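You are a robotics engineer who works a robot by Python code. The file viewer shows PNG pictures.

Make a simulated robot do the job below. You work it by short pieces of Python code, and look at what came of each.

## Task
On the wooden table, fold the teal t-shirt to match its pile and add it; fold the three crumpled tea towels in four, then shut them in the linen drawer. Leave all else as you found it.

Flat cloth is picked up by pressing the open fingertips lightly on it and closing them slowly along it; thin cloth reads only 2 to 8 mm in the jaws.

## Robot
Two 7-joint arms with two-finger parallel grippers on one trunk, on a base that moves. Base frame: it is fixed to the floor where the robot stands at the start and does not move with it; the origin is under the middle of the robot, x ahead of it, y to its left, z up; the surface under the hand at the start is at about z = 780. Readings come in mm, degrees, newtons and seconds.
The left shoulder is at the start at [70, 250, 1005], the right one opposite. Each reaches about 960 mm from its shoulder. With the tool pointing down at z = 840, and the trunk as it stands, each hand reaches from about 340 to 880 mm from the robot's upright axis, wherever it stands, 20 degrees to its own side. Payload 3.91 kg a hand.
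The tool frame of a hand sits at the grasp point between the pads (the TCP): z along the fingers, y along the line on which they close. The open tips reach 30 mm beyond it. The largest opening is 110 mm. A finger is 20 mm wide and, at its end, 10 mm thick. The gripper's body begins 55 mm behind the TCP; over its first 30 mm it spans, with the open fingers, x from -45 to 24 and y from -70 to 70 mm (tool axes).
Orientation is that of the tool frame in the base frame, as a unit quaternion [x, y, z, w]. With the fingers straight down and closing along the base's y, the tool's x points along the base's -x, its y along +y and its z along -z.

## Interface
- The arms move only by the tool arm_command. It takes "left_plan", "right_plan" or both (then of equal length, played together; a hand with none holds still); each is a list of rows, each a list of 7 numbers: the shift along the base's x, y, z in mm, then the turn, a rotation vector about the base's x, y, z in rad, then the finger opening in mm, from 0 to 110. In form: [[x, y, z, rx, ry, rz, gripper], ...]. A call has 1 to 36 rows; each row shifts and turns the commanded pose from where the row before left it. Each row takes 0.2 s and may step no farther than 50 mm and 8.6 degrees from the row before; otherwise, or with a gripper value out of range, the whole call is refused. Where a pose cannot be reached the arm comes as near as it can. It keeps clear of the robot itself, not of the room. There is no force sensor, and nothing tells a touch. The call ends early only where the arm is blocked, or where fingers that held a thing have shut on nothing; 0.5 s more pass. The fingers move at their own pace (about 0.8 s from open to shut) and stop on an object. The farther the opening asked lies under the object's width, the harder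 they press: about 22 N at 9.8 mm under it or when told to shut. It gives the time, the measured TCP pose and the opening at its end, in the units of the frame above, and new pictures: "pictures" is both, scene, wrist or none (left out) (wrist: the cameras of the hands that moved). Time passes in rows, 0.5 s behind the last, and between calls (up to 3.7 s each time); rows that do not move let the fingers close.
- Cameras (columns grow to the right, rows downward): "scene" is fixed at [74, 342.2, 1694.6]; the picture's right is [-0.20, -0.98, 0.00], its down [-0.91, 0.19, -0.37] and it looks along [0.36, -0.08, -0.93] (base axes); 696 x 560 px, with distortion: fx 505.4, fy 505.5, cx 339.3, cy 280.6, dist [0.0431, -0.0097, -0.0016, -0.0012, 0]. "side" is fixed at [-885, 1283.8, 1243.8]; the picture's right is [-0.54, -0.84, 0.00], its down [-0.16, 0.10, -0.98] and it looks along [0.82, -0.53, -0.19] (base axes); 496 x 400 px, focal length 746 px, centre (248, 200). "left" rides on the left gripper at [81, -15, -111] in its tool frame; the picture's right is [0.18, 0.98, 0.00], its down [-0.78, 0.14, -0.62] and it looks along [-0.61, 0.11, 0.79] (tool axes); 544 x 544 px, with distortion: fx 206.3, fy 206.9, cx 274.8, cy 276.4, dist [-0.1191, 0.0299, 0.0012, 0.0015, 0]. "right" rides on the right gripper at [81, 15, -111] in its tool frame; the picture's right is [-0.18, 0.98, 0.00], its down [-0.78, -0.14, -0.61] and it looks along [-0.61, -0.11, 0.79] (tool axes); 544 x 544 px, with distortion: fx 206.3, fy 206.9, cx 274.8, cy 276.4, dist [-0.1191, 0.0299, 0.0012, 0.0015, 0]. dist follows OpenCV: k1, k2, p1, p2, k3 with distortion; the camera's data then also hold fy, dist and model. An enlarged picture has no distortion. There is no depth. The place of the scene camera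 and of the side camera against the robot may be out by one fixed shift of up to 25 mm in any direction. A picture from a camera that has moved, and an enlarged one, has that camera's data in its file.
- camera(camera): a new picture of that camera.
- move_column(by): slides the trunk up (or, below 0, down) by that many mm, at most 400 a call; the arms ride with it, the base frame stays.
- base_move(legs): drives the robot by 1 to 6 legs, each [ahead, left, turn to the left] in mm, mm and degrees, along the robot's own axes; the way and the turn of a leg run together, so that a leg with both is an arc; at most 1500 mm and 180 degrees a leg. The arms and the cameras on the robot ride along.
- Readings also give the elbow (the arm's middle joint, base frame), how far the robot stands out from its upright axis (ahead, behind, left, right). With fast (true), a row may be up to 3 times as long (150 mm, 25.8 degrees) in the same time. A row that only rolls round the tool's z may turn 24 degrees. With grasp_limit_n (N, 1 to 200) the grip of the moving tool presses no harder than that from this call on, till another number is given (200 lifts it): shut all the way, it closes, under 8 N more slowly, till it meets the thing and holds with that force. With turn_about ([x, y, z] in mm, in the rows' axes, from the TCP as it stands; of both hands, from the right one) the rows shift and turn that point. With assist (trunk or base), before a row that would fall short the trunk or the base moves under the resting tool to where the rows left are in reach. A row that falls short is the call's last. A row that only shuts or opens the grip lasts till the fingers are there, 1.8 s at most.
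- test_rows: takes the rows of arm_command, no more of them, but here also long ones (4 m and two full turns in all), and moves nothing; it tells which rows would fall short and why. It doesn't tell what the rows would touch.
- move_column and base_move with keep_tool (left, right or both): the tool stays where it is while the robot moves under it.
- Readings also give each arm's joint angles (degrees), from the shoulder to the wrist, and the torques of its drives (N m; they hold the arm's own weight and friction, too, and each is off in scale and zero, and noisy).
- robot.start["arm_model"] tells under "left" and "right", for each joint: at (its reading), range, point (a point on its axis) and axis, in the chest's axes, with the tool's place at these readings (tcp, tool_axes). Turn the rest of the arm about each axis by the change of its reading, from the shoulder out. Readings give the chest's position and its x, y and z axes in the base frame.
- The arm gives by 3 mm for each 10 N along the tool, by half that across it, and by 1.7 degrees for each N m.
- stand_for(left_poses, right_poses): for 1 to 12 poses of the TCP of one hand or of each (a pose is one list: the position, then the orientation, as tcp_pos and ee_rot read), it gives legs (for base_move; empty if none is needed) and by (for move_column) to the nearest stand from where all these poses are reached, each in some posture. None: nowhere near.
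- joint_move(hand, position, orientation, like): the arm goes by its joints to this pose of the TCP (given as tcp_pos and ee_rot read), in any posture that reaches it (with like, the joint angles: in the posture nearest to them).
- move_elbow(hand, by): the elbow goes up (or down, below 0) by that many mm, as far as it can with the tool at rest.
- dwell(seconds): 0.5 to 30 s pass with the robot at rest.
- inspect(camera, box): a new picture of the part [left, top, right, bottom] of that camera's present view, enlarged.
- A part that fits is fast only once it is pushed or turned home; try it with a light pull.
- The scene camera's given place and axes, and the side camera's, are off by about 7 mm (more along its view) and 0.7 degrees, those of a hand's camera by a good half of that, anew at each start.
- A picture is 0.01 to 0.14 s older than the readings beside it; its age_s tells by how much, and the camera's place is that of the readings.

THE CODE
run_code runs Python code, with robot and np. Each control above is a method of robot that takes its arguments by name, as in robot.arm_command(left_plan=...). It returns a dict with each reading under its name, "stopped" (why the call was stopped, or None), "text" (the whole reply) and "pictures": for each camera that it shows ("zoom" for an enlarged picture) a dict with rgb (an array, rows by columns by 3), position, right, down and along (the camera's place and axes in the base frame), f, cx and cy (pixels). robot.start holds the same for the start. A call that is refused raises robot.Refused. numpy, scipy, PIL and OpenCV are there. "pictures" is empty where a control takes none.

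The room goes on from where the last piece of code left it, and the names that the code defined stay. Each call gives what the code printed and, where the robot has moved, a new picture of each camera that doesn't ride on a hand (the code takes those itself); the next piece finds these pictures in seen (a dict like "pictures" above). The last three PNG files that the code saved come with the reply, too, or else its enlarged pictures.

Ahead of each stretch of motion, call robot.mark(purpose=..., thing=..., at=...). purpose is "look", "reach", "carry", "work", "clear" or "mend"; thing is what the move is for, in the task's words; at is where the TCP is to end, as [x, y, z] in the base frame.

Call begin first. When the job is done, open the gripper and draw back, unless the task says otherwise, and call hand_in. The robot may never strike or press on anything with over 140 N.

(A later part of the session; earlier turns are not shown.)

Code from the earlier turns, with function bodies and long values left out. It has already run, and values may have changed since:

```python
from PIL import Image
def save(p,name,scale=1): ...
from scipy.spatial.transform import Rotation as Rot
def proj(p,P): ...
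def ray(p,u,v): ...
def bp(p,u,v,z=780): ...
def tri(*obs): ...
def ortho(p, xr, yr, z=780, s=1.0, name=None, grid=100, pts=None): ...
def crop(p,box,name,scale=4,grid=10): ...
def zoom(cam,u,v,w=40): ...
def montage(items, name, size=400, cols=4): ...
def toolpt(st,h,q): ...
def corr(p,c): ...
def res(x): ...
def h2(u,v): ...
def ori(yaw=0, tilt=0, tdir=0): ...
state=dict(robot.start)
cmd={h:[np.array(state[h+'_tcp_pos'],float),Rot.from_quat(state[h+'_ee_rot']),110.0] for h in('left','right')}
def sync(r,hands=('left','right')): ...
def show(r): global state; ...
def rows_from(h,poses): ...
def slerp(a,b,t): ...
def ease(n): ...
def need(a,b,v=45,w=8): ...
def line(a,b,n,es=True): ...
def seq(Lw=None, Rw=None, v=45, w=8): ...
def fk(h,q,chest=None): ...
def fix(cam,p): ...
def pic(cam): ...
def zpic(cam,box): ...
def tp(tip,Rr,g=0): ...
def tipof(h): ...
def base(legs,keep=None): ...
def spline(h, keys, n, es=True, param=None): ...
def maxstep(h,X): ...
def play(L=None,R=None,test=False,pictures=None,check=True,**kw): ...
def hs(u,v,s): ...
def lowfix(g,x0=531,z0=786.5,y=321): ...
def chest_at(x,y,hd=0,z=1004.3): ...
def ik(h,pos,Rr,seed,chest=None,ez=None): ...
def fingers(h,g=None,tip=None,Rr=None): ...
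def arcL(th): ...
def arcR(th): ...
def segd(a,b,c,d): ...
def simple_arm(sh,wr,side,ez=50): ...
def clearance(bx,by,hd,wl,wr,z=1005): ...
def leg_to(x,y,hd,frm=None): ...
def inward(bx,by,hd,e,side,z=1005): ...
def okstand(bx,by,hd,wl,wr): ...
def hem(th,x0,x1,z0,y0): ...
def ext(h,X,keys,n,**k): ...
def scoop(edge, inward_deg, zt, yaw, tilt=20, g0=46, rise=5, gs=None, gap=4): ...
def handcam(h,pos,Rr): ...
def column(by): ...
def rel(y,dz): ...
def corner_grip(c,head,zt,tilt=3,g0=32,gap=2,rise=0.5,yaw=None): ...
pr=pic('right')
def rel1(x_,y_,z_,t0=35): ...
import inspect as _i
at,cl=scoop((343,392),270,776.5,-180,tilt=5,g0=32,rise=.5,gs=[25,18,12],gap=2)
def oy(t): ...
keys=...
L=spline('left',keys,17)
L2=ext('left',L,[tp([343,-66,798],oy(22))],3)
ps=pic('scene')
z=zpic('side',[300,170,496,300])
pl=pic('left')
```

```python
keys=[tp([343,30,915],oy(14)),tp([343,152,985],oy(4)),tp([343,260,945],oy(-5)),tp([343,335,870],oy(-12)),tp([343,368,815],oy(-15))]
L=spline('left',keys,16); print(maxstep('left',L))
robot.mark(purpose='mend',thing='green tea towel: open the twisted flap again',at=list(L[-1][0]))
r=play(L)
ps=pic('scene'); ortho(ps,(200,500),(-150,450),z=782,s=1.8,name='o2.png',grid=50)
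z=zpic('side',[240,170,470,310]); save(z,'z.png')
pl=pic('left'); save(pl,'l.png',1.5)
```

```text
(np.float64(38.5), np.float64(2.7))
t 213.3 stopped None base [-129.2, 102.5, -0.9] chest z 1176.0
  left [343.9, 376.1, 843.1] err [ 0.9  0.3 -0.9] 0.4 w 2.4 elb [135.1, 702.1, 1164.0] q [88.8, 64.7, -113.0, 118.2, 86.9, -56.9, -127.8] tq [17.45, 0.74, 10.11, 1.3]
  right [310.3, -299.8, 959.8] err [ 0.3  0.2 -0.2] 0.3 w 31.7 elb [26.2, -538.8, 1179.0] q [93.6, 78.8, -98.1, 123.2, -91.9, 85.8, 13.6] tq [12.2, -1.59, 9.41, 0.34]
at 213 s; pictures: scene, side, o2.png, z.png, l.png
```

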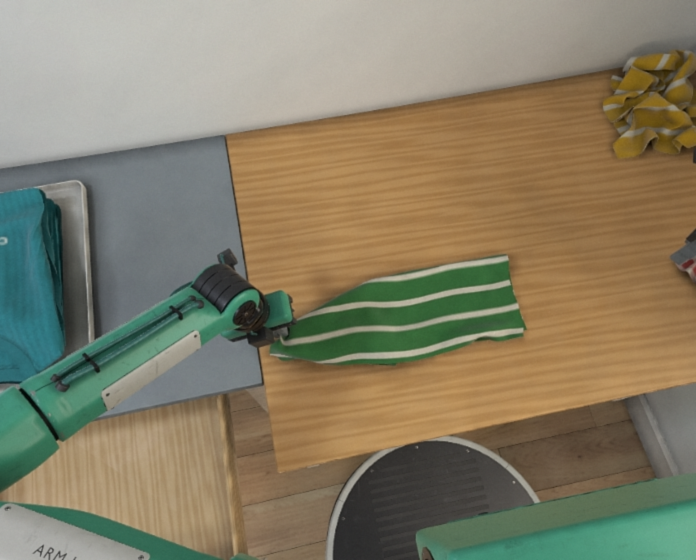

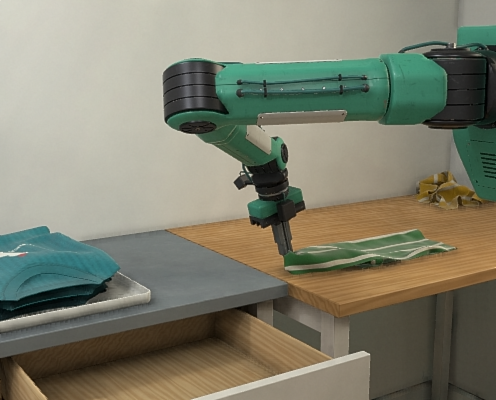

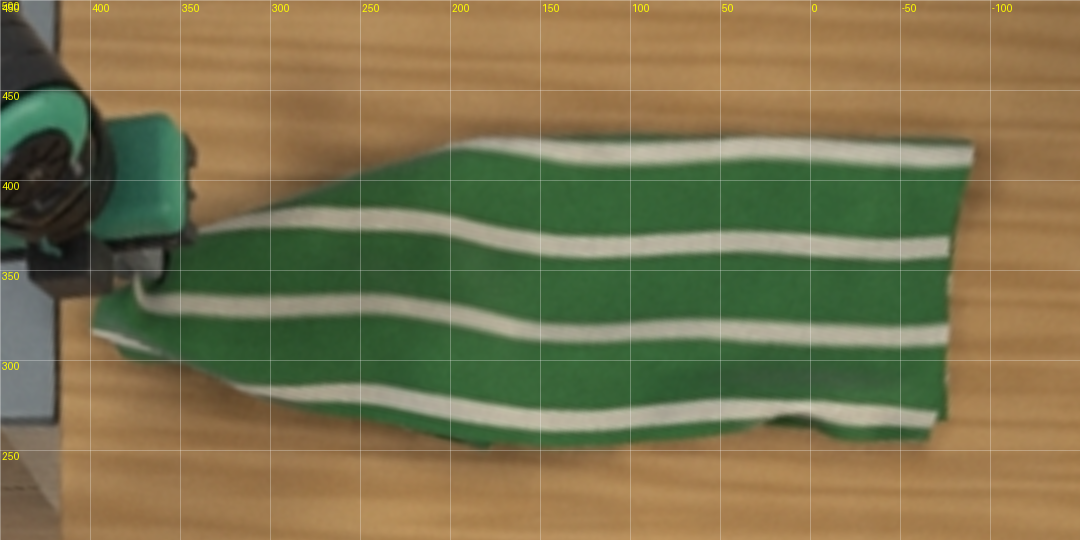

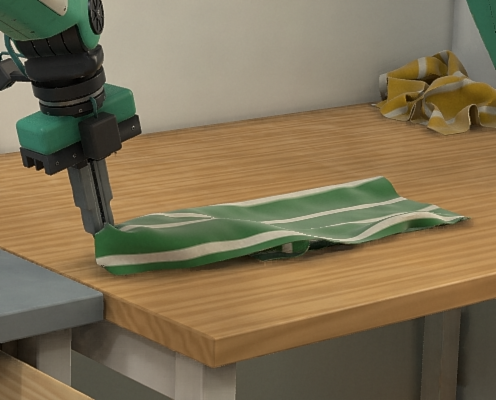

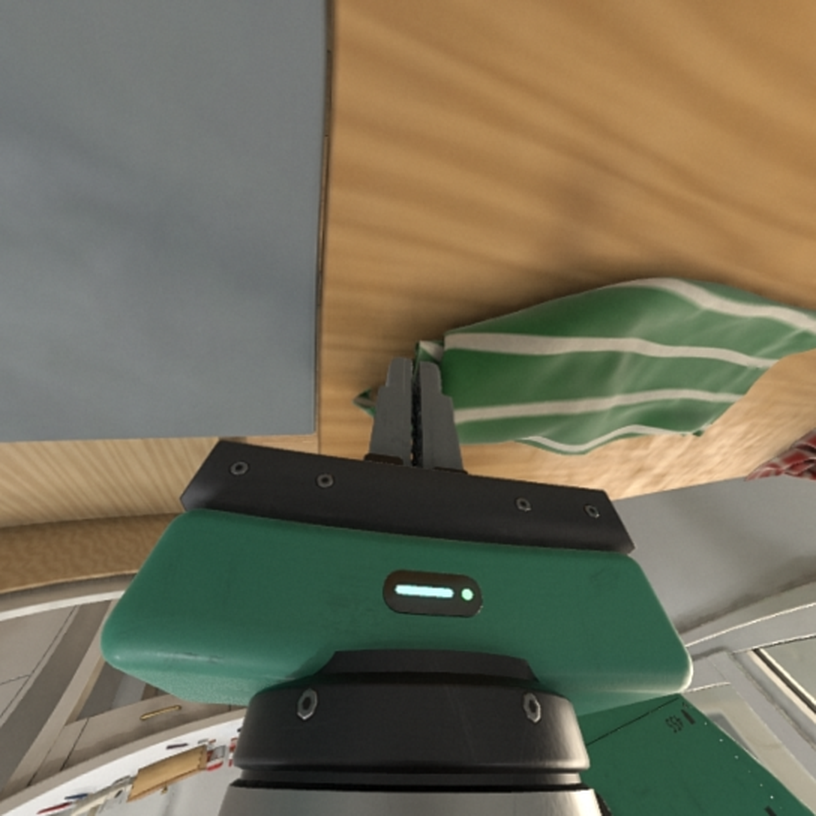

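```python
for h in('left','right'): print(h,state[h+" joints allow a turn about the tool's z of"], [j['range'] for j in robot.start['arm_model'][h]['joints']] if 'joints' in robot.start['arm_model'][h] else robot.start['arm_model'][h].keys())
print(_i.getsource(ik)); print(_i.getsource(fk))
print(state['stands out'],state['trunk travel left (down, up)'])
```

```text
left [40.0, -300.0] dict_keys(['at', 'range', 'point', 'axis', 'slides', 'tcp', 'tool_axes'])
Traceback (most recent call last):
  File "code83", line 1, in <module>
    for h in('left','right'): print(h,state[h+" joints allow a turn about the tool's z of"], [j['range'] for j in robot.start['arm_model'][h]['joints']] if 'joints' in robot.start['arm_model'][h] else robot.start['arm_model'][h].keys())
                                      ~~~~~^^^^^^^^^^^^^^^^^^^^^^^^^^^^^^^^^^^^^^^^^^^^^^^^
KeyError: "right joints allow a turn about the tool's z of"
at 213 s; pictures: none, as the robot has not moved
```

```python
r=robot.camera(camera='scene'); print(r.get('clock'))
ql=np.array(state['left_joint angles']); qr=np.array(state['right_joint angles'])
def ikt(h,tip,Rr,seed,ez=1185):
    P=tp(tip,Rr); q,e,pts=ik(h,P[0],Rr,np.array(seed,float),ez=ez); return q,e,pts[3].round(),pts[5].round()
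for yaw in(-180,-270,-360):
    s=qr.copy(); s[6]+= (-150-yaw)
    print('R',yaw,ikt('right',[280,-55,780],ori(yaw,6,90),np.clip(s,-170,170)))
s=qr.copy(); s[6]=-150
print('R0',ikt('right',[280,-55,780],ori(0,6,90),s))
print('L',ikt('left',[411,-62,780],ori(-180,6,90),[93.8,-13,-113,80,98,-87,-89]))
for x,z in((330,1260),(620,950),(350,795)):
    s=qr.copy(); s[6]=100
    print('Rf',x,z,ikt('right',[x,35,z],ori(-270),s),'Lf',ikt('left',[x,165,z],ori(-90),[93,30,-113,110,90,-80,-150]))
```

```text
None
R -180 (array([  93.9,   39.3, -126.6,  124.6, -108.2,   54.8,   88.3]), np.float64(0.0), array([ 252., -397., 1185.]), array([280., -78., 999.]))
R -270 (array([  76.6,   45.7, -106. ,  124.5, -112. ,   69. ,  172. ]), np.float64(0.6), array([ 216., -428., 1102.]), array([281., -79., 999.]))
R -360 (array([  98. ,   36.9, -147. ,  107.5,  -24.7,   15.2,  172. ]), np.float64(70.1), array([ 258., -388., 1204.]), array([ 346., -177.,  913.]))
R0 (array([  93.9,   39.3, -126.6,  124.6, -108.2,   54.8,  -91.7]), np.float64(0.0), array([ 252., -397., 1185.]), array([280., -78., 999.]))
L (array([  92.9,  -15. , -124.6,   67.6,  106.7,  -64.7, -101.8]), np.float64(0.0), array([ 323.,  223., 1185.]), array([411., -85., 999.]))
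Rf 330 1260 (array([115.9,  24.3, -74.8,  98.8, -61. , 110.2, 172. ]), np.float64(0.7), array([ 266., -304., 1343.]), array([ 331.,   35., 1480.])) Lf (array([ 110.6,   24.9,  -67.8,  100.4,  116.4, -115. ,   -3.9]), np.float64(0.3), array([ 289.,  495., 1315.]), array([ 330.,  165., 1480.]))
Rf 620 950 (array([ 91.6,   8.8, -94.8,  52.2, -86.1,  87.5, 132.3]), np.float64(0.0), array([ 333., -199., 1185.]), array([ 620.,   35., 1170.])) Lf (array([ 91.4,  12. , -94.2,  55.1,  93.4, -87.5, -46.2]), np.float64(0.0), array([ 339.,  406., 1185.]), array([ 620.,  165., 1170.]))
Rf 350 795 (array([  74.5,   27.7,  -96.9,  108.5, -107.6,   81.4,  172. ]), np.float64(0.9), array([ 283., -325., 1076.]), array([ 351.,   34., 1015.])) Lf (array([  92.7,   24.5, -118.8,  110.1,   82.3,  -63.1,   -2.4]), np.float64(0.0), array([ 317.,  493., 1185.]), array([ 350.,  165., 1015.]))
at 213 s; pictures: none, as the robot has not moved
```

```python
def o2(h,t,lean=4,rz=0):
    # hands in line along x; t>0: fingers lean toward +y
    yaw=-180 if h=='left' else 0
    return Rot.from_euler('z',rz,degrees=True)*Rot.from_euler('y',lean if h=='left' else -lean,degrees=True)*ori(yaw,abs(t),90 if t>=0 else 270)
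print(o2('left',0).apply([0,0,1]),o2('right',0).apply([0,0,1]))
def pinch2(h,x,ye,sgn,zt,g0=46,gap=3,t0=5.5,t1=12,lean=4):
    # two-layer edge pinch; cloth lies toward sgn*y of the edge; outer finger stays on the table
    def at(g,dz=0):
        t=min(t1,max(t0,np.degrees(np.arcsin(min(1,(g0+10)*np.sin(np.radians(t0))/(g+10))))))
        o=o2(h,sgn*t,lean); tr=np.radians(t)
        outer=np.array([x,ye-sgn*gap+sgn*(g0-g)*0.9,zt+10*(np.sin(tr)-np.sin(np.radians(t0)))])
        return tp(outer+[0,sgn*g/2*np.cos(tr),g/2*np.sin(tr)+dz],o,g)
    cl=[at(g) for g in np.arange(g0-7,11,-7.)]
    last=at(10); cl+=[(last[0],last[1],0)]*2
    return at,cl
aL,cL=pinch2('left',411,-86,1,776.5); aR,cR=pinch2('right',280,-75,1,780)
c=cmd['left']; tip0=c[0]+c[1].apply([0,0,30])
rel=[(c[0],c[1],14),(c[0]+[0,2,3],c[1],28)]
L=ext('left',rel,[tp(tip0+[3,0,45],oy(-12),40),tp([400,150,900],o2('left',0),46),aL(46,45)],22)
R=spline('right',[tp([300,-270,915],ori(-100),36),tp([285,-190,890],ori(-45),42),aR(46,45)],24)
print(maxstep('left',L),maxstep('right',R))
n=len(L); play(L+line(L[-1],aL(46),3),R+line(R[-1],aR(46),3),test=True)
```

```text
[-0.07   0.    -0.998] [ 0.07   0.    -0.998]
(np.float64(30.8), np.float64(1.7)) (np.float64(25.1), np.float64(6.6))
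every row is in reach
at 213 s; pictures: scene, side
```

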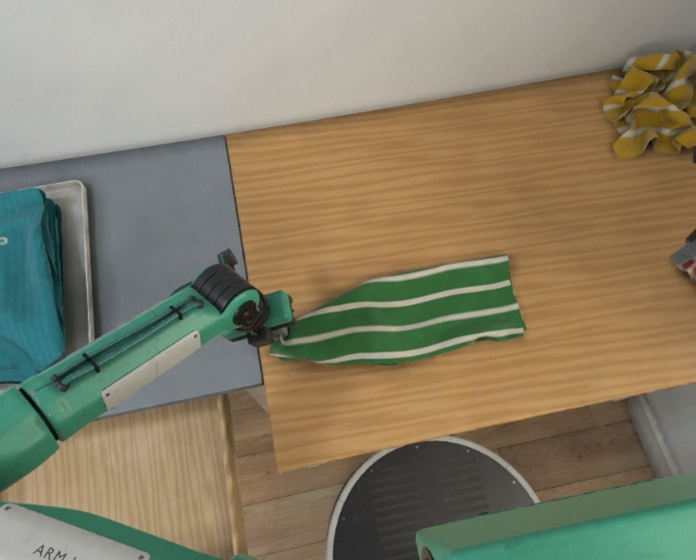

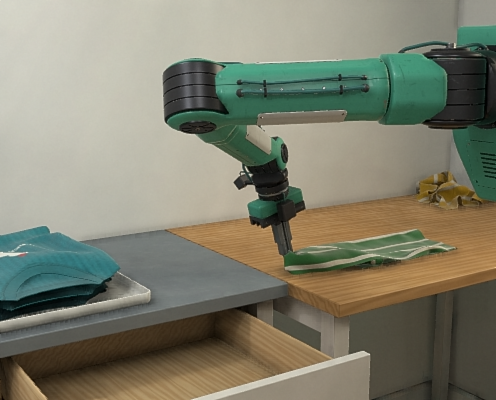

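```python
def handpts(h,P):
    s=-15 if h=='left' else 15
    q=[[x,y,z] for x in(-45,24) for y in(-70,0,70) for z in(-55,-85)]+[[100,s,-111],[81,s,-111],[0,0,-190],[0,0,-130]]
    return np.asarray(P[0])+P[1].apply(q)
def gapLR(L,R):
    return [round(np.min(np.linalg.norm(handpts('left',a)[:,None]-handpts('right',b)[None],axis=2))) for a,b in zip(L,R)]
print(gapLR(L,R))
assert min(gapLR(L,R))>45
robot.mark(purpose='mend',thing='green tea towel: take the strip by the two corners of its neat end',at=list(L[-1][0]))
r=play(L,R)
pl=pic('left'); pr=pic('right')
ortho(pl,(340,470),(-130,0),z=783,s=5,name='ol.png',grid=20,pts=fingers('left'))
ortho(pr,(220,350),(-130,0),z=783,s=5,name='or.png',grid=20,pts=fingers('right'))
```

```text
[559, 561, 558, 549, 529, 503, 472, 435, 397, 358, 320, 286, 256, 232, 206, 169, 135, 105, 77, 35, 40, 41, 52, 53]
Traceback (most recent call last):
  File "code87", line 8, in <module>
    assert min(gapLR(L,R))>45
           ^^^^^^^^^^^^^^^^^^
AssertionError
at 213 s; pictures: none, as the robot has not moved
```

```python
L=ext('left',rel,[tp(tip0+[3,0,45],oy(-12),40),tp([425,120,900],o2('left',0),46),aL(46,45)],22)
R=spline('right',[tp([295,-280,915],ori(-90),36),tp([275,-190,885],ori(-25),42),aR(46,45)],24)
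print(gapLR(L,R),maxstep('right',R))
assert min(gapLR(L,R))>45
robot.mark(purpose='mend',thing='green tea towel: take the strip by the two corners of its neat end',at=list(L[-1][0]))
r=play(L,R)
pl=pic('left'); pr=pic('right')
ortho(pl,(340,470),(-130,0),z=783,s=5,name='ol.png',grid=20,pts=fingers('left'))
ortho(pr,(220,350),(-130,0),z=783,s=5,name='or.png',grid=20,pts=fingers('right'))
```

```text
[560, 563, 562, 555, 537, 514, 487, 455, 421, 388, 356, 327, 301, 279, 248, 214, 182, 153, 123, 83, 50, 55, 58, 53] (np.float64(43.6), np.float64(6.6))
t 219.2 stopped None base [-129.2, 102.5, -0.9] chest z 1174.2
  left [414.4, -69.1, 853.3] err [ 1.3 -0.1 -0.2] 0.2 w 44.2 elb [330.9, 257.0, 1154.9] q [88.0, -10.0, -108.5, 67.9, 97.6, -78.4, -102.6] tq [28.21, -0.17, 10.2, -0.56]
  right [278.5, -58.0, 856.9] err [ 0.6 -0.  -0.1] 0.3 w 43.7 elb [215.9, -431.9, 1133.1] q [82.8, 46.8, -105.8, 130.8, -111.7, 72.1, -92.9] tq [17.41, 0.46, 7.92, 2.51]
at 219 s; pictures: scene, side, ol.png, or.png
```

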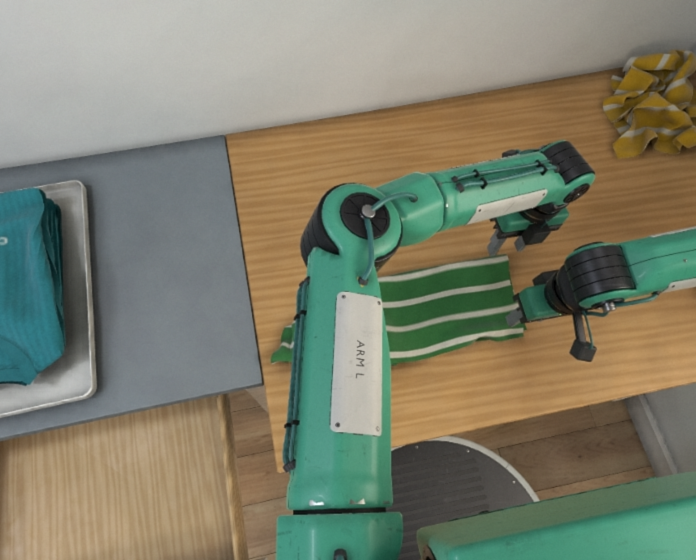

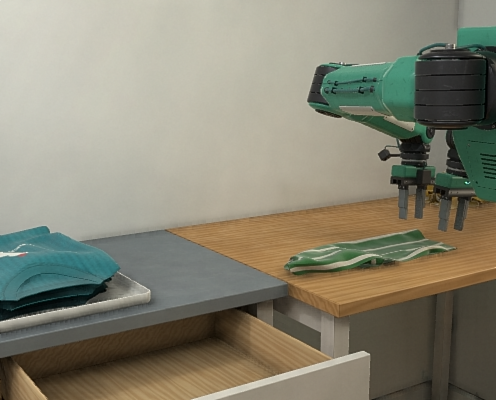

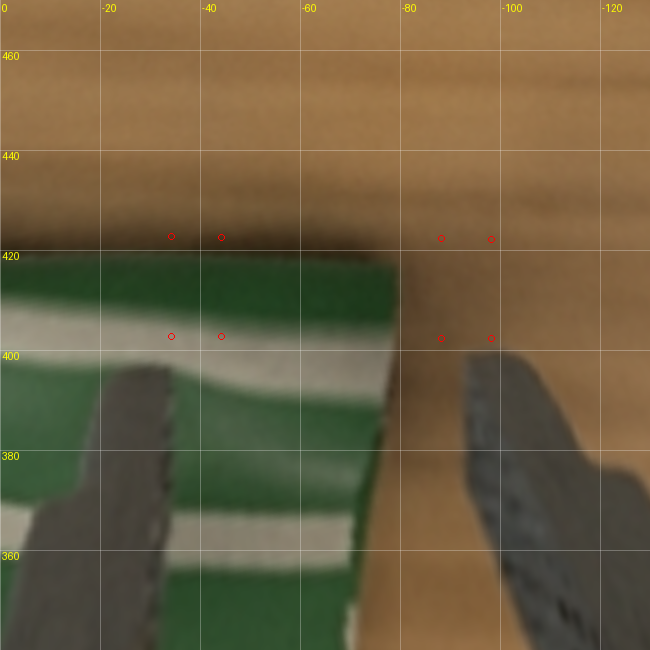

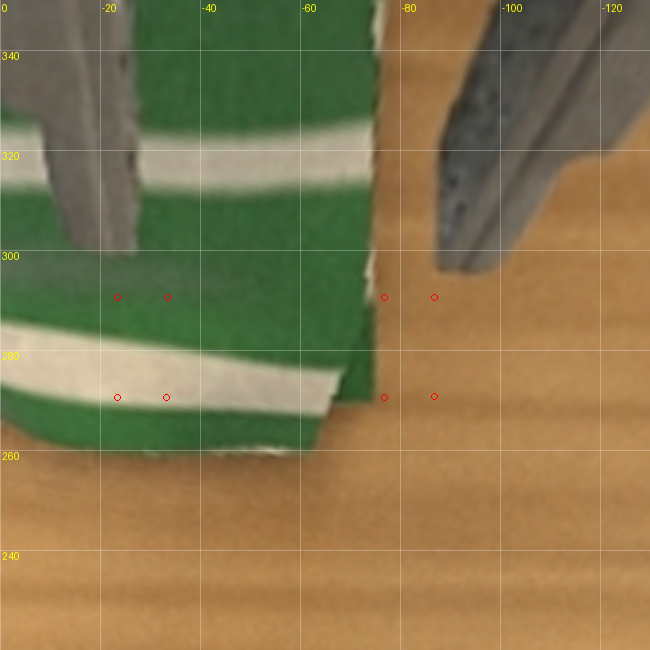

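```python
aL,cL=pinch2('left',409,-80,1,776.5); aR,cR=pinch2('right',282,-75,1,780)
robot.mark(purpose='reach',thing='green tea towel (both corners of one end)',at=list(aL(46)[0]))
L=line(cmd['left'],aL(46,6),3)+[aL(46,1),aL(46)]; R=line(cmd['right'],aR(46,6),3)+[aR(46,1),aR(46)]
r=play(L,R)
```

```text
t 221.0 stopped None base [-129.2, 102.6, -0.9] chest z 1174.3
  left [412.1, -61.3, 811.7] err [1.  1.7 3.2] 0.5 w 45.8 elb [330.1, 258.9, 1126.9] q [84.0, -9.7, -110.1, 66.7, 94.6, -75.9, -103.0] tq [23.62, -2.81, 7.65, -0.25]
  right [280.3, -56.4, 815.4] err [0.4 1.6 3.4] 0.6 w 46.1 elb [217.9, -426.2, 1109.1] q [78.4, 45.6, -107.8, 127.5, -117.2, 69.5, -93.1] tq [14.06, 2.97, 3.61, 1.08]
at 221 s; pictures: scene, side
```

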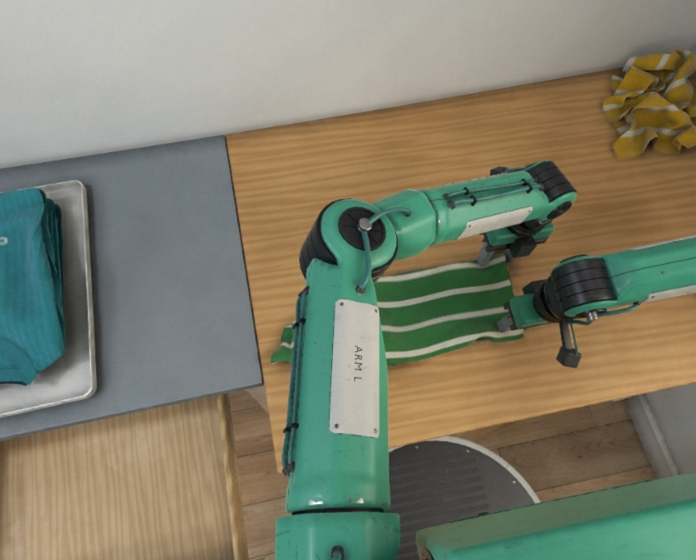

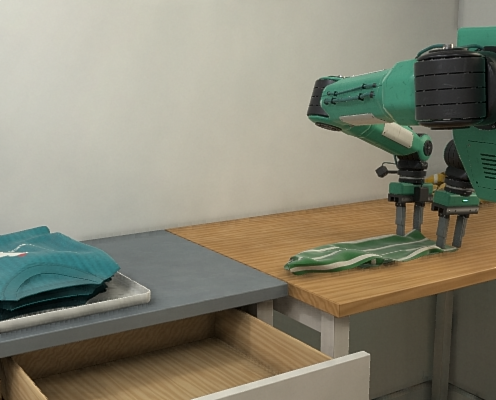

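```python
r=play(cL,cR)
pl=pic('left'); pr=pic('right')
save(zpic('left',[180,150,380,350]),'zl.png'); save(zpic('right',[180,150,380,350]),'zr.png'); save(zpic('side',[380,190,480,270]),'z.png')
```

```text
t 222.7 stopped None base [-129.2, 102.6, -0.9] chest z 1174.5
  left [412.0, -52.2, 811.3] err [ 1.  -0.3  3.4] 0.2 w 7.4 elb [325.9, 242.0, 1133.2] q [85.0, -12.3, -112.7, 64.1, 96.3, -80.7, -103.7] tq [23.69, -0.43, 6.03, -0.74]
  right [280.0, -47.9, 813.7] err [ 0.  -1.   2.3] 0.4 w 0.0 elb [206.1, -436.0, 1103.1] q [76.6, 47.6, -106.5, 127.3, -116.5, 63.2, -96.2] tq [14.2, 0.52, 6.45, 2.65]
at 223 s; pictures: scene, side, zl.png, zr.png, z.png
```

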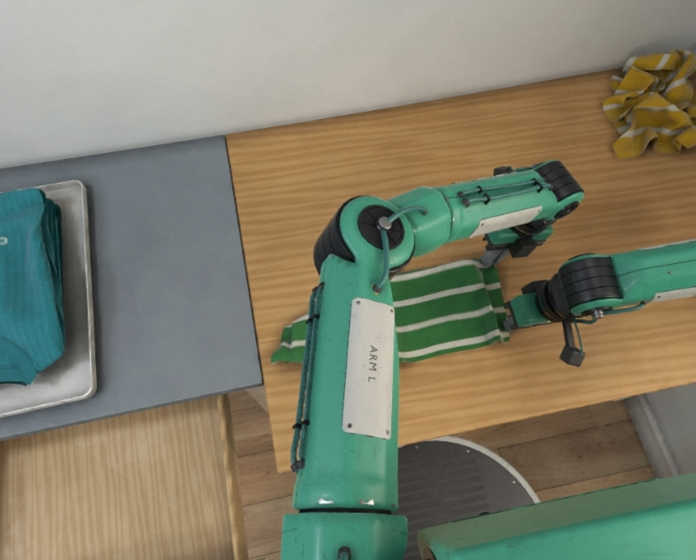

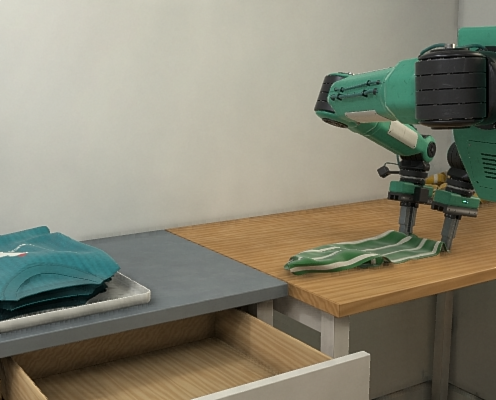

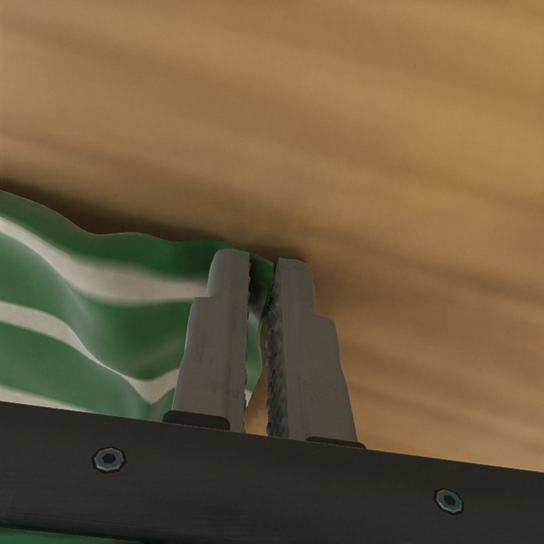

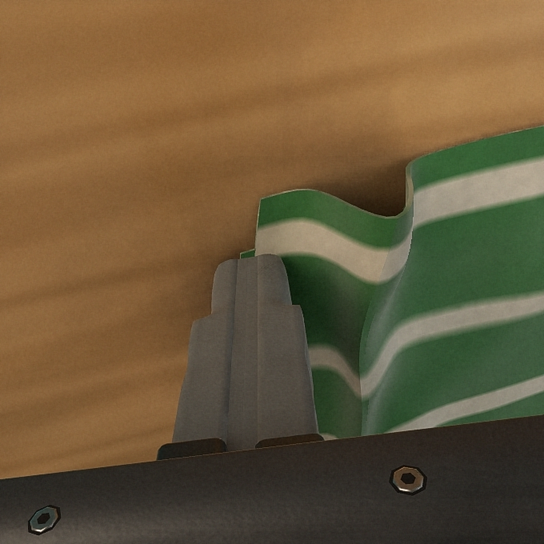

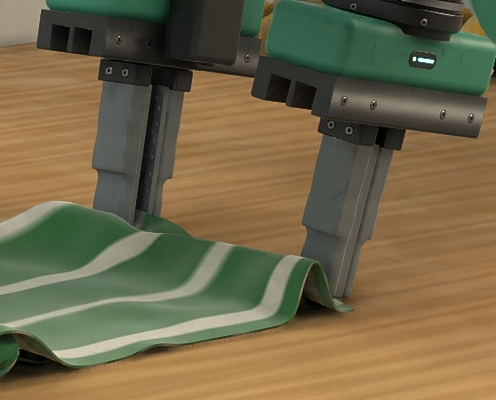

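```python
def pinch2(h,x,ye,sgn,zt,g0=46,gap=3,hd=3.4,t1=7,lean=3):
    # two-layer edge pinch; cloth lies toward sgn*y of the edge; inner finger pins (hd above the outer one), outer finger stays on the table
    def at(g,dz=0):
        t=min(t1,np.degrees(np.arcsin(hd/(g+10)))); o=o2(h,sgn*t,lean); tr=np.radians(t)
        outer=np.array([x,ye-sgn*gap+sgn*(g0-g)*0.9,zt+10*np.sin(tr)-0.6])
        return tp(outer+[0,sgn*g/2*np.cos(tr),g/2*np.sin(tr)+dz],o,g)
    cl=[at(g) for g in np.arange(g0-7,11,-7.)]
    last=at(10); cl+=[(last[0],last[1],0)]*2
    return at,cl
aL,cL=pinch2('left',409,-60,1,776.5,g0=50); aR,cR=pinch2('right',282,-58,1,780,g0=50)
robot.mark(purpose='mend',thing='green tea towel: set the fingers anew at the corners',at=list(aL(50,38)[0]))
def up(h,a):
    c=cmd[h]; X=[(c[0]+[0,-3,4],c[1],16)]
    return ext(h,X,[(c[0]+[0,-8,26],slerp(c[1],a[1],.5),30),a],5)
r=play(up('left',aL(50,38)),up('right',aR(50,38)))
pl=pic('left'); pr=pic('right')
ortho(pl,(340,470),(-90,60),z=783,s=4,name='ol.png',grid=20,pts=fingers('left'))
ortho(pr,(220,350),(-90,60),z=783,s=4,name='or.png',grid=20,pts=fingers('right'))
zs=zpic('side',[380,190,480,270]); save(zs,'z.png')
```

```text
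t 224.4 stopped None base [-129.2, 102.5, -0.9] chest z 1175.1
  left [411.7, -39.8, 845.6] err [ 1.1 -0.1 -0.2] 0.3 w 50.4 elb [338.9, 293.0, 1156.2] q [88.1, -4.7, -109.1, 75.0, 95.4, -74.8, -100.7] tq [27.16, -0.39, 10.81, -0.91]
  right [281.3, -38.0, 849.4] err [ 0.9 -0.3  0.1] 0.1 w 50.4 elb [239.0, -405.9, 1128.0] q [82.3, 41.9, -106.0, 128.3, -111.3, 74.0, -90.9] tq [18.84, 1.05, 8.6, 1.73]
at 224 s; pictures: scene, side, ol.png, or.png, z.png
```

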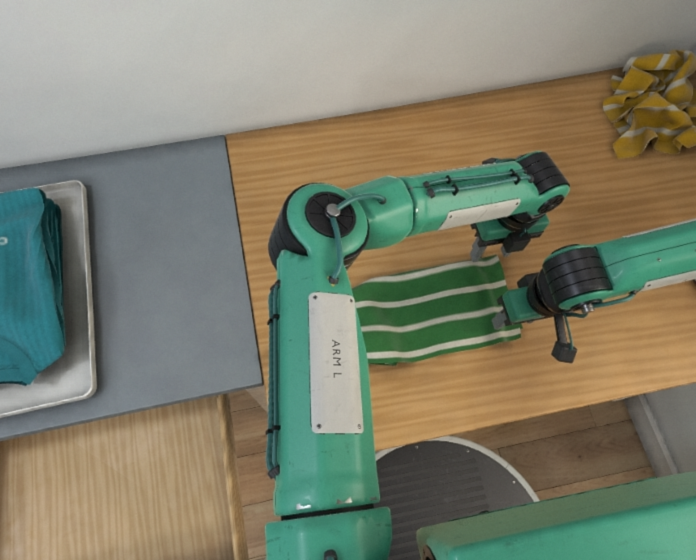

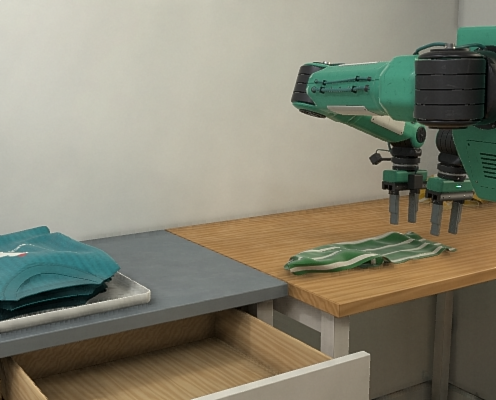

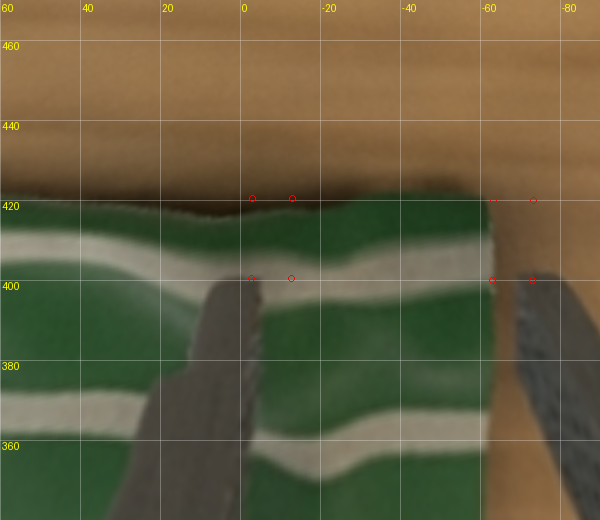

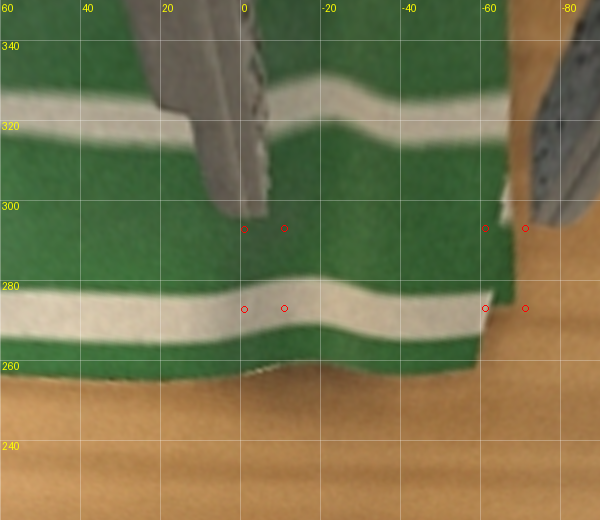

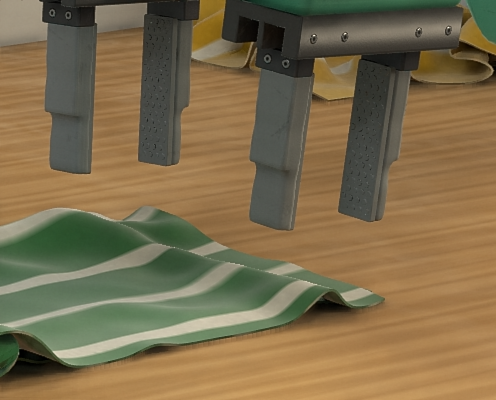

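```python
aL,cL=pinch2('left',408,-65,1,776.3,g0=50); aR,cR=pinch2('right',283.5,-70.5,1,779.8,g0=50)
robot.mark(purpose='reach',thing='green tea towel (both corners of one end)',at=list(aL(50)[0]))
L=line(cmd['left'],aL(50,7),3)+[aL(50,2),aL(50)]; R=line(cmd['right'],aR(50,7),3)+[aR(50,2),aR(50)]
r=play(L+cL,R+cR)
save(zpic('left',[180,150,380,350]),'zl.png'); save(zpic('right',[180,150,380,350]),'zr.png'); save(zpic('side',[380,190,480,270]),'z.png')
```

```text
t 227.1 stopped None base [-129.2, 102.7, -0.9] chest z 1173.7
  left [410.9, -30.8, 810.0] err [ 1.3 -0.1  2.7] 0.2 w 5.8 elb [335.1, 282.0, 1138.1] q [85.9, -6.5, -112.3, 71.9, 94.5, -75.3, -101.4] tq [23.9, -1.27, 6.92, 0.14]
  right [282.1, -37.1, 813.9] err [ 0.2 -0.9  3.1] 0.2 w 6.7 elb [229.0, -411.9, 1103.9] q [77.9, 43.0, -107.0, 126.0, -115.5, 68.6, -93.0] tq [14.64, 0.36, 5.43, 1.9]
at 227 s; pictures: scene, side, zl.png, zr.png, z.png
```

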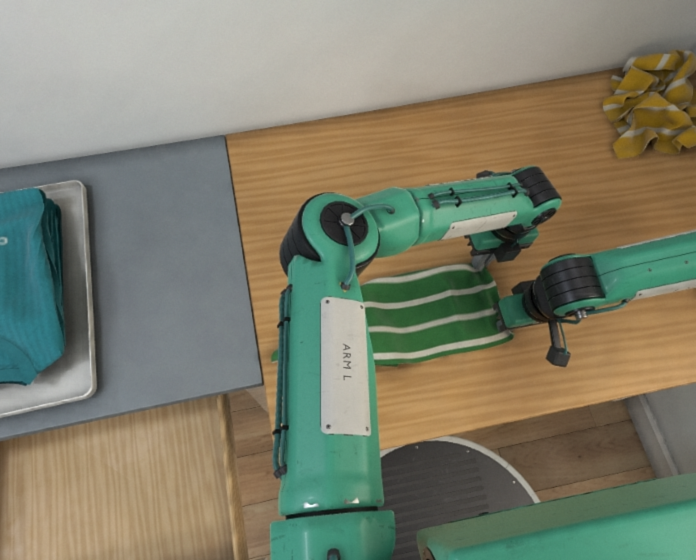

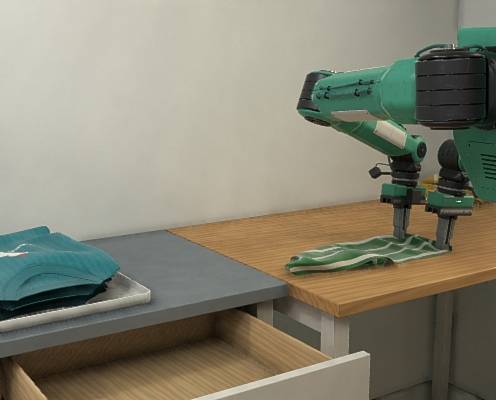

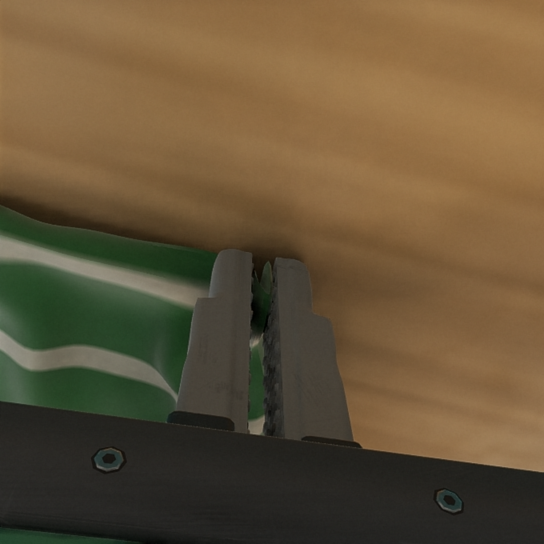

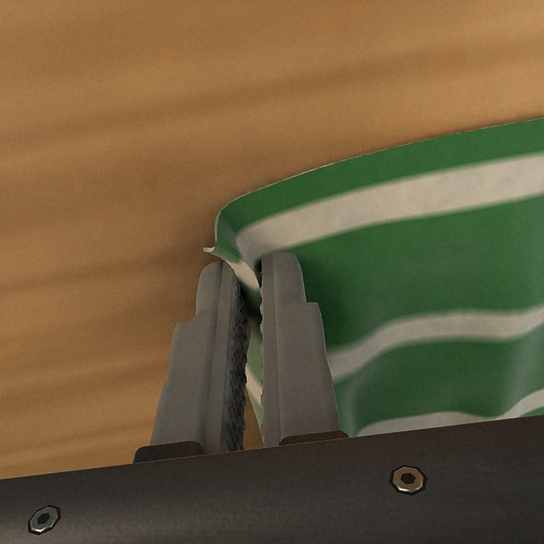

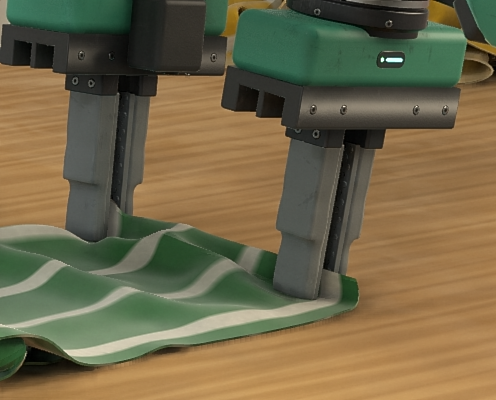

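```python
XL,XR=408,283.5
def two(y,z,t,dx=0,sep=0,lean=4):
    return tp([XL+dx+sep/2,y+3,z],o2('left',t,lean)),tp([XR+dx-sep/2,y-3,z+3],o2('right',t,lean))
a,b=two(-22,830,6)
robot.mark(purpose='work',thing='green tea towel: lift the strip by its end',at=list(a[0]))
r=play(line(cmd['left'],a,4),line(cmd['right'],b,4))
save(zpic('left',[130,120,430,420]),'zl.png'); save(zpic('right',[130,120,430,420]),'zr.png'); save(zpic('side',[370,180,480,270]),'z.png')
```

```text
t 229.1 stopped None base [-129.2, 102.5, -0.9] chest z 1174.3
  left [411.0, -22.0, 859.5] err [ 0.9  0.1 -0.3] 0.3 w 5.8 elb [340.0, 302.9, 1164.9] q [89.5, -3.2, -108.6, 76.8, 96.5, -78.1, -100.8] tq [27.33, -0.23, 10.76, -0.74]
  right [282.2, -28.2, 861.5] err [ 0.8 -0.1 -1.3] 0.5 w 5.8 elb [237.0, -408.8, 1130.9] q [82.7, 42.3, -104.4, 129.3, -110.5, 72.4, -90.9] tq [17.94, 1.13, 8.51, 1.94]
at 229 s; pictures: scene, side, zl.png, zr.png, z.png
```

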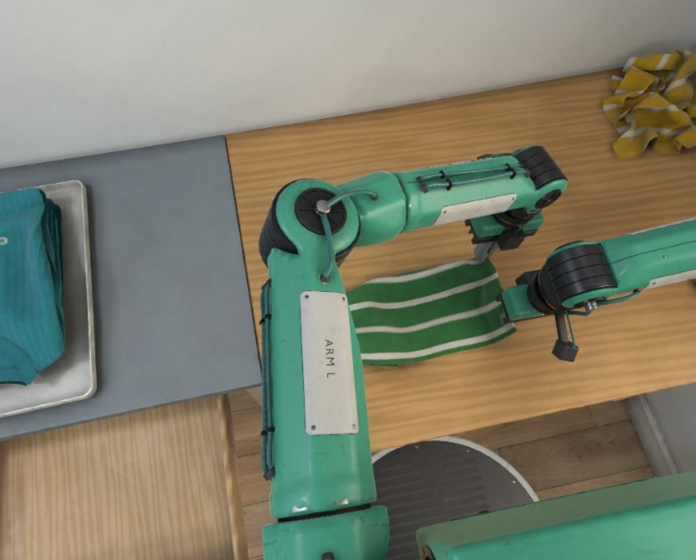

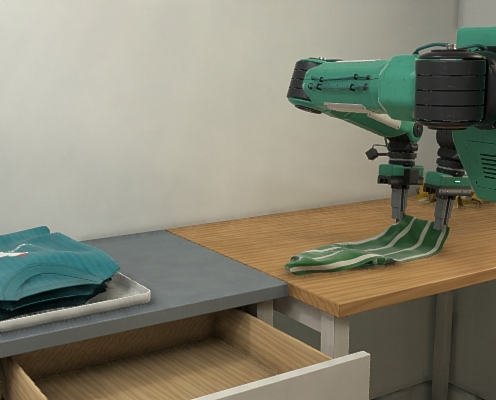

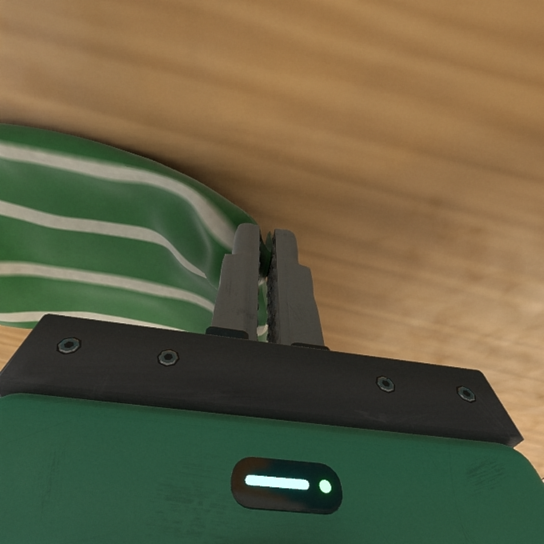

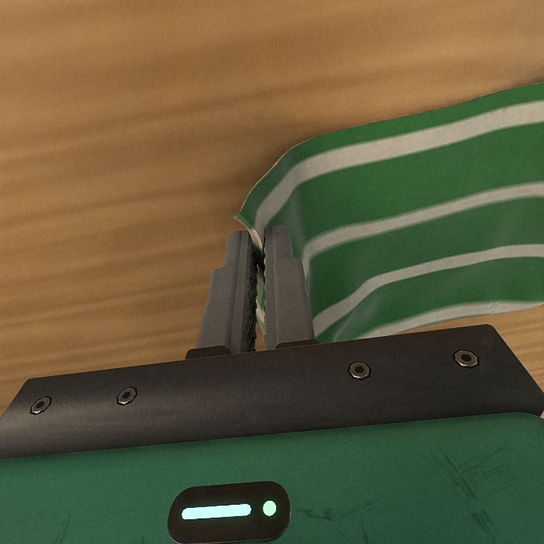

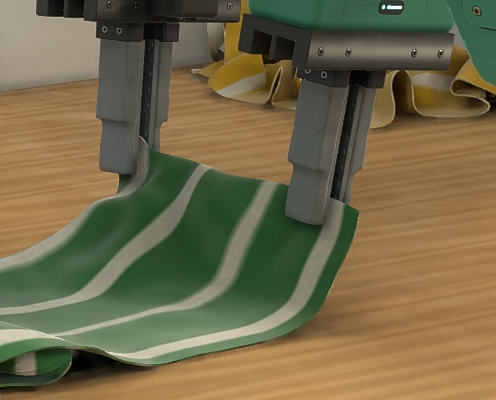

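```python
def path2(keys,n,dz=0,**k):
    KL=[two(y,z+dz,t,*o)[0] for y,z,t,*o in keys]; KR=[two(y,z+dz,t,*o)[1] for y,z,t,*o in keys]
    P=np.array([cmd['left'][0]]+[q[0] for q in KL]); par=np.r_[0,np.cumsum(np.maximum(np.linalg.norm(np.diff(P,axis=0),axis=1),1))]
    return spline('left',KL,n,param=par,**k),spline('right',KR,n,param=par,**k)
for nm,keys in(('opt1',[(80,1100,2),(250,1280,0),(250,1235,0),(150,1150,0),(20,1040,0),(-45,965,0),(40,960,-5),(160,900,-15),(235,795,-28)]),
               ('opt2',[(0,1100,2),(-40,1280,0),(-40,1235,0),(60,1150,0),(190,1040,0),(255,965,0),(170,960,5),(50,900,15),(-25,795,28)])):
    L,R=path2(keys,36,dz=-100,es=False); print(nm); play(L,R,test=True)
```

```text
opt1
every row is in reach
opt2
every row is in reach
at 229 s; pictures: scene, side
```

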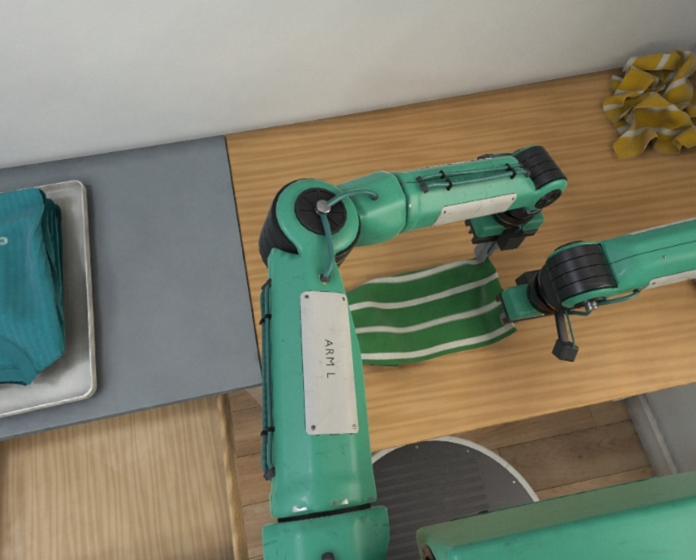

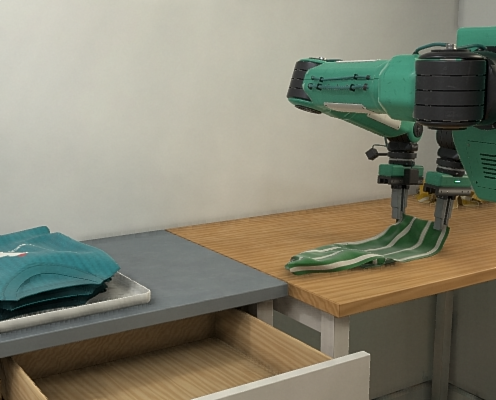

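```python
robot.mark(purpose='work',thing='green tea towel: let the strip hang straight',at=list(two(230,1290,0)[0][0]))
column(100)
L,R=path2([(70,1080,3),(230,1290,0)],15); print(maxstep('left',L))
r=play(L,R)
save(zpic('side',[280,0,496,290]),'z.png'); save(pic('left'),'l.png'); save(pic('right'),'r.png')
```

```text
t 231.0 stopped None base [-129.2, 102.5, -0.9] chest z 1274.6
  left [411.4, -22.2, 958.1] err [0. 0. 0.] 0.0 w 5.8 elb [340.0, 302.0, 1269.0] q [90.1, -3.5, -109.6, 76.7, 97.4, -77.3, -100.9] tq [28.44, 0.37, 10.77, -0.61]
  right [282.2, -28.3, 960.6] err [0. 0. 0.] 0.0 w 6.0 elb [238.1, -408.1, 1231.0] q [82.9, 42.2, -105.0, 129.5, -111.2, 72.2, -90.4] tq [17.91, 0.64, 8.77, 2.23]
(np.float64(31.8), np.float64(0.5))
t 235.1 stopped None base [-129.2, 102.5, -0.9] chest z 1274.2
  left [408.9, 233.7, 1321.1] err [-1.2  0.7  1.2] 0.2 w 5.8 elb [248.1, 553.0, 1436.2] q [118.2, 34.0, -92.0, 96.4, 118.4, -102.5, -114.2] tq [24.0, -1.67, 10.19, -2.92]
  right [280.6, 227.9, 1324.1] err [-0.8  0.9  1.2] 0.4 w 5.8 elb [296.1, -135.0, 1446.9] q [115.0, 0.0, -77.7, 94.3, -68.1, 100.0, -81.9] tq [20.26, 4.87, 9.06, -3.51]
at 236 s; pictures: scene, side, z.png, l.png, r.png
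```

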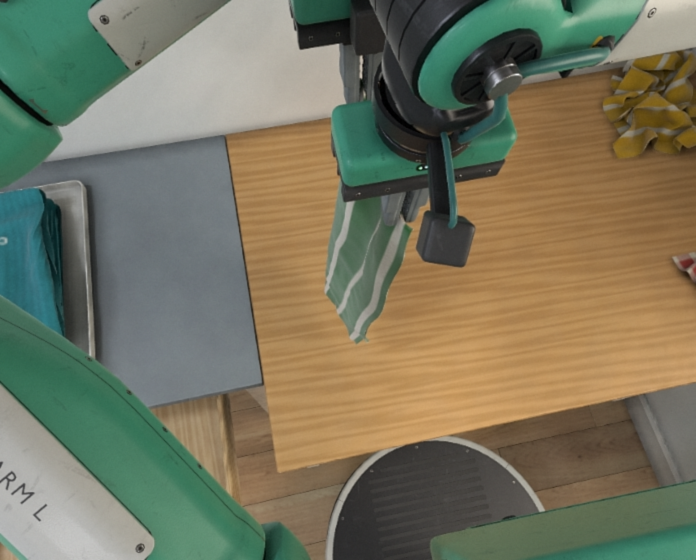

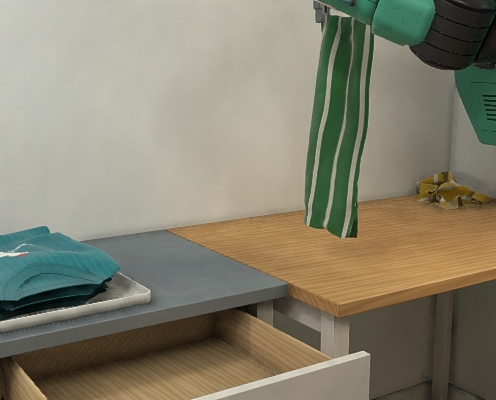

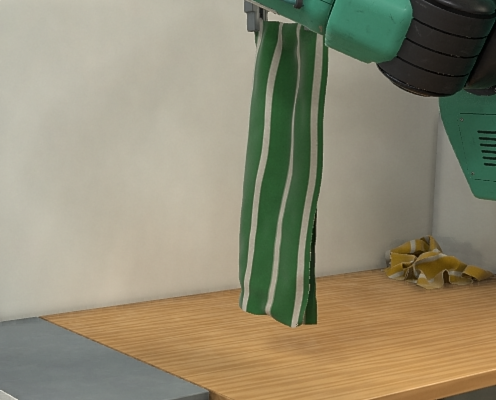

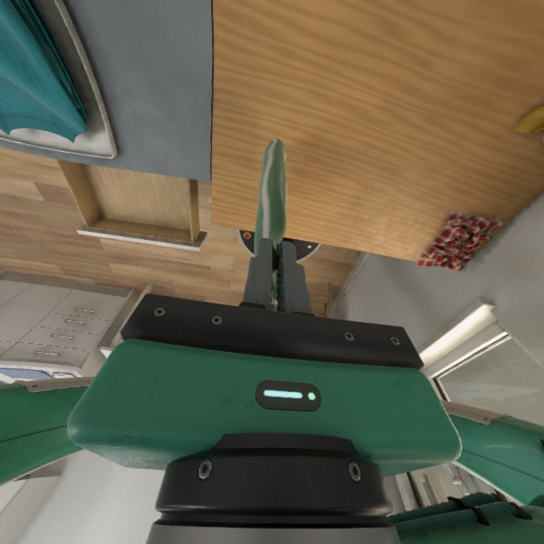

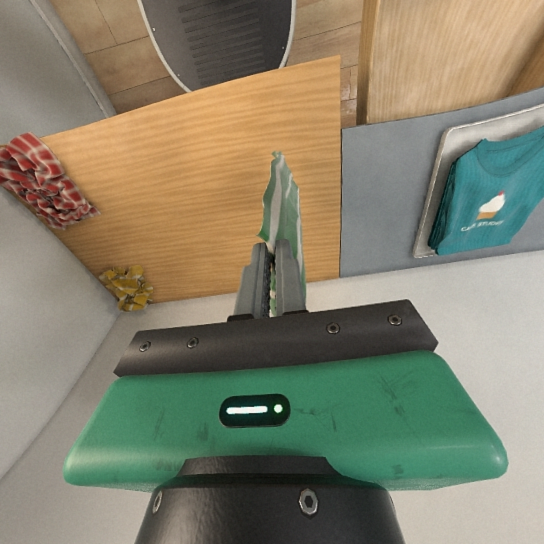

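```python
zs=zpic('side',[290,190,380,260]); save(zs,'z.png')
zc=zpic('scene',[300,260,400,360]); save(zc,'zc.png')
for P in([270,228,827],[420,233,827]): print(proj(zs,np.array(P,float)),proj(zc,np.array(P,float)))
```

```text
[389.978 317.306] [449.567 527.61 ]
[138.71  241.785] [331.293  91.928]
at 237 s; pictures: z.png, zc.png
```

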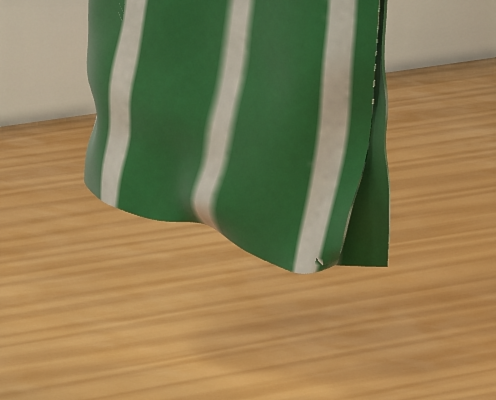

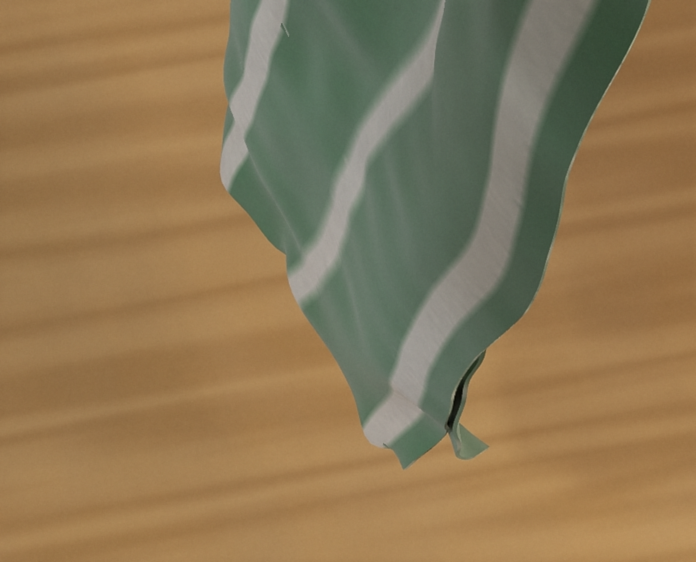

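```python
X,e=tri((zs,388,266),(zc,488,446)); print(X,e)
zt0=1290-(X[2]-780); print('touch at tips z',zt0)
zt0=float(np.clip(zt0,1228,1246))
keys=[(232,zt0+6,0),(178,zt0-55,0),(73,zt0-146,2),(-22,zt0-234,4),(-55,968,5)]
L,R=path2(keys,16); print(maxstep('left',L))
sv={h:cmd[h] for h in cmd}; cmd['left']=list(L[-1]); cmd['right']=list(R[-1])
L2,R2=path2([(-5,972,0),(65,955,-8),(135,910,-16),(183,852,-23),(198,826,-26)],13); cmd.update(sv)
robot.mark(purpose='work',thing='green tea towel: second fold',at=list(L2[-1][0]))
r=play(L+L2,R+R2)
ps=pic('scene'); ortho(ps,(200,500),(-100,350),z=782,s=2,name='o2.png',grid=50)
save(zpic('side',[290,170,450,290]),'z.png')
pr=pic('right'); pl=pic('left')
Image.fromarray(np.hstack([pl['rgb'],pr['rgb']])).save('lr.png')
```

```text
[289.243 212.349 841.343] [0.1, 0.1]
touch at tips z 1228.656867566058
(np.float64(32.9), np.float64(0.7))
t 243.8 stopped None base [-129.2, 102.5, -0.9] chest z 1274.4
  left [409.2, 214.4, 854.1] err [-0.7  0.2  1.2] 0.2 w 5.5 elb [252.0, 588.1, 1184.1] q [74.5, 39.9, -106.6, 97.5, 93.7, -45.6, -127.2] tq [24.48, 1.75, 10.45, 2.02]
  right [281.3, 208.2, 857.2] err [-0.3  0.   1.3] 0.1 w 5.5 elb [309.0, -49.2, 1173.0] q [75.9, -12.7, -114.4, 83.4, -101.2, 94.2, -78.4] tq [20.72, -3.25, 9.65, 1.26]
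at 244 s; pictures: scene, side, o2.png, z.png, lr.png
```

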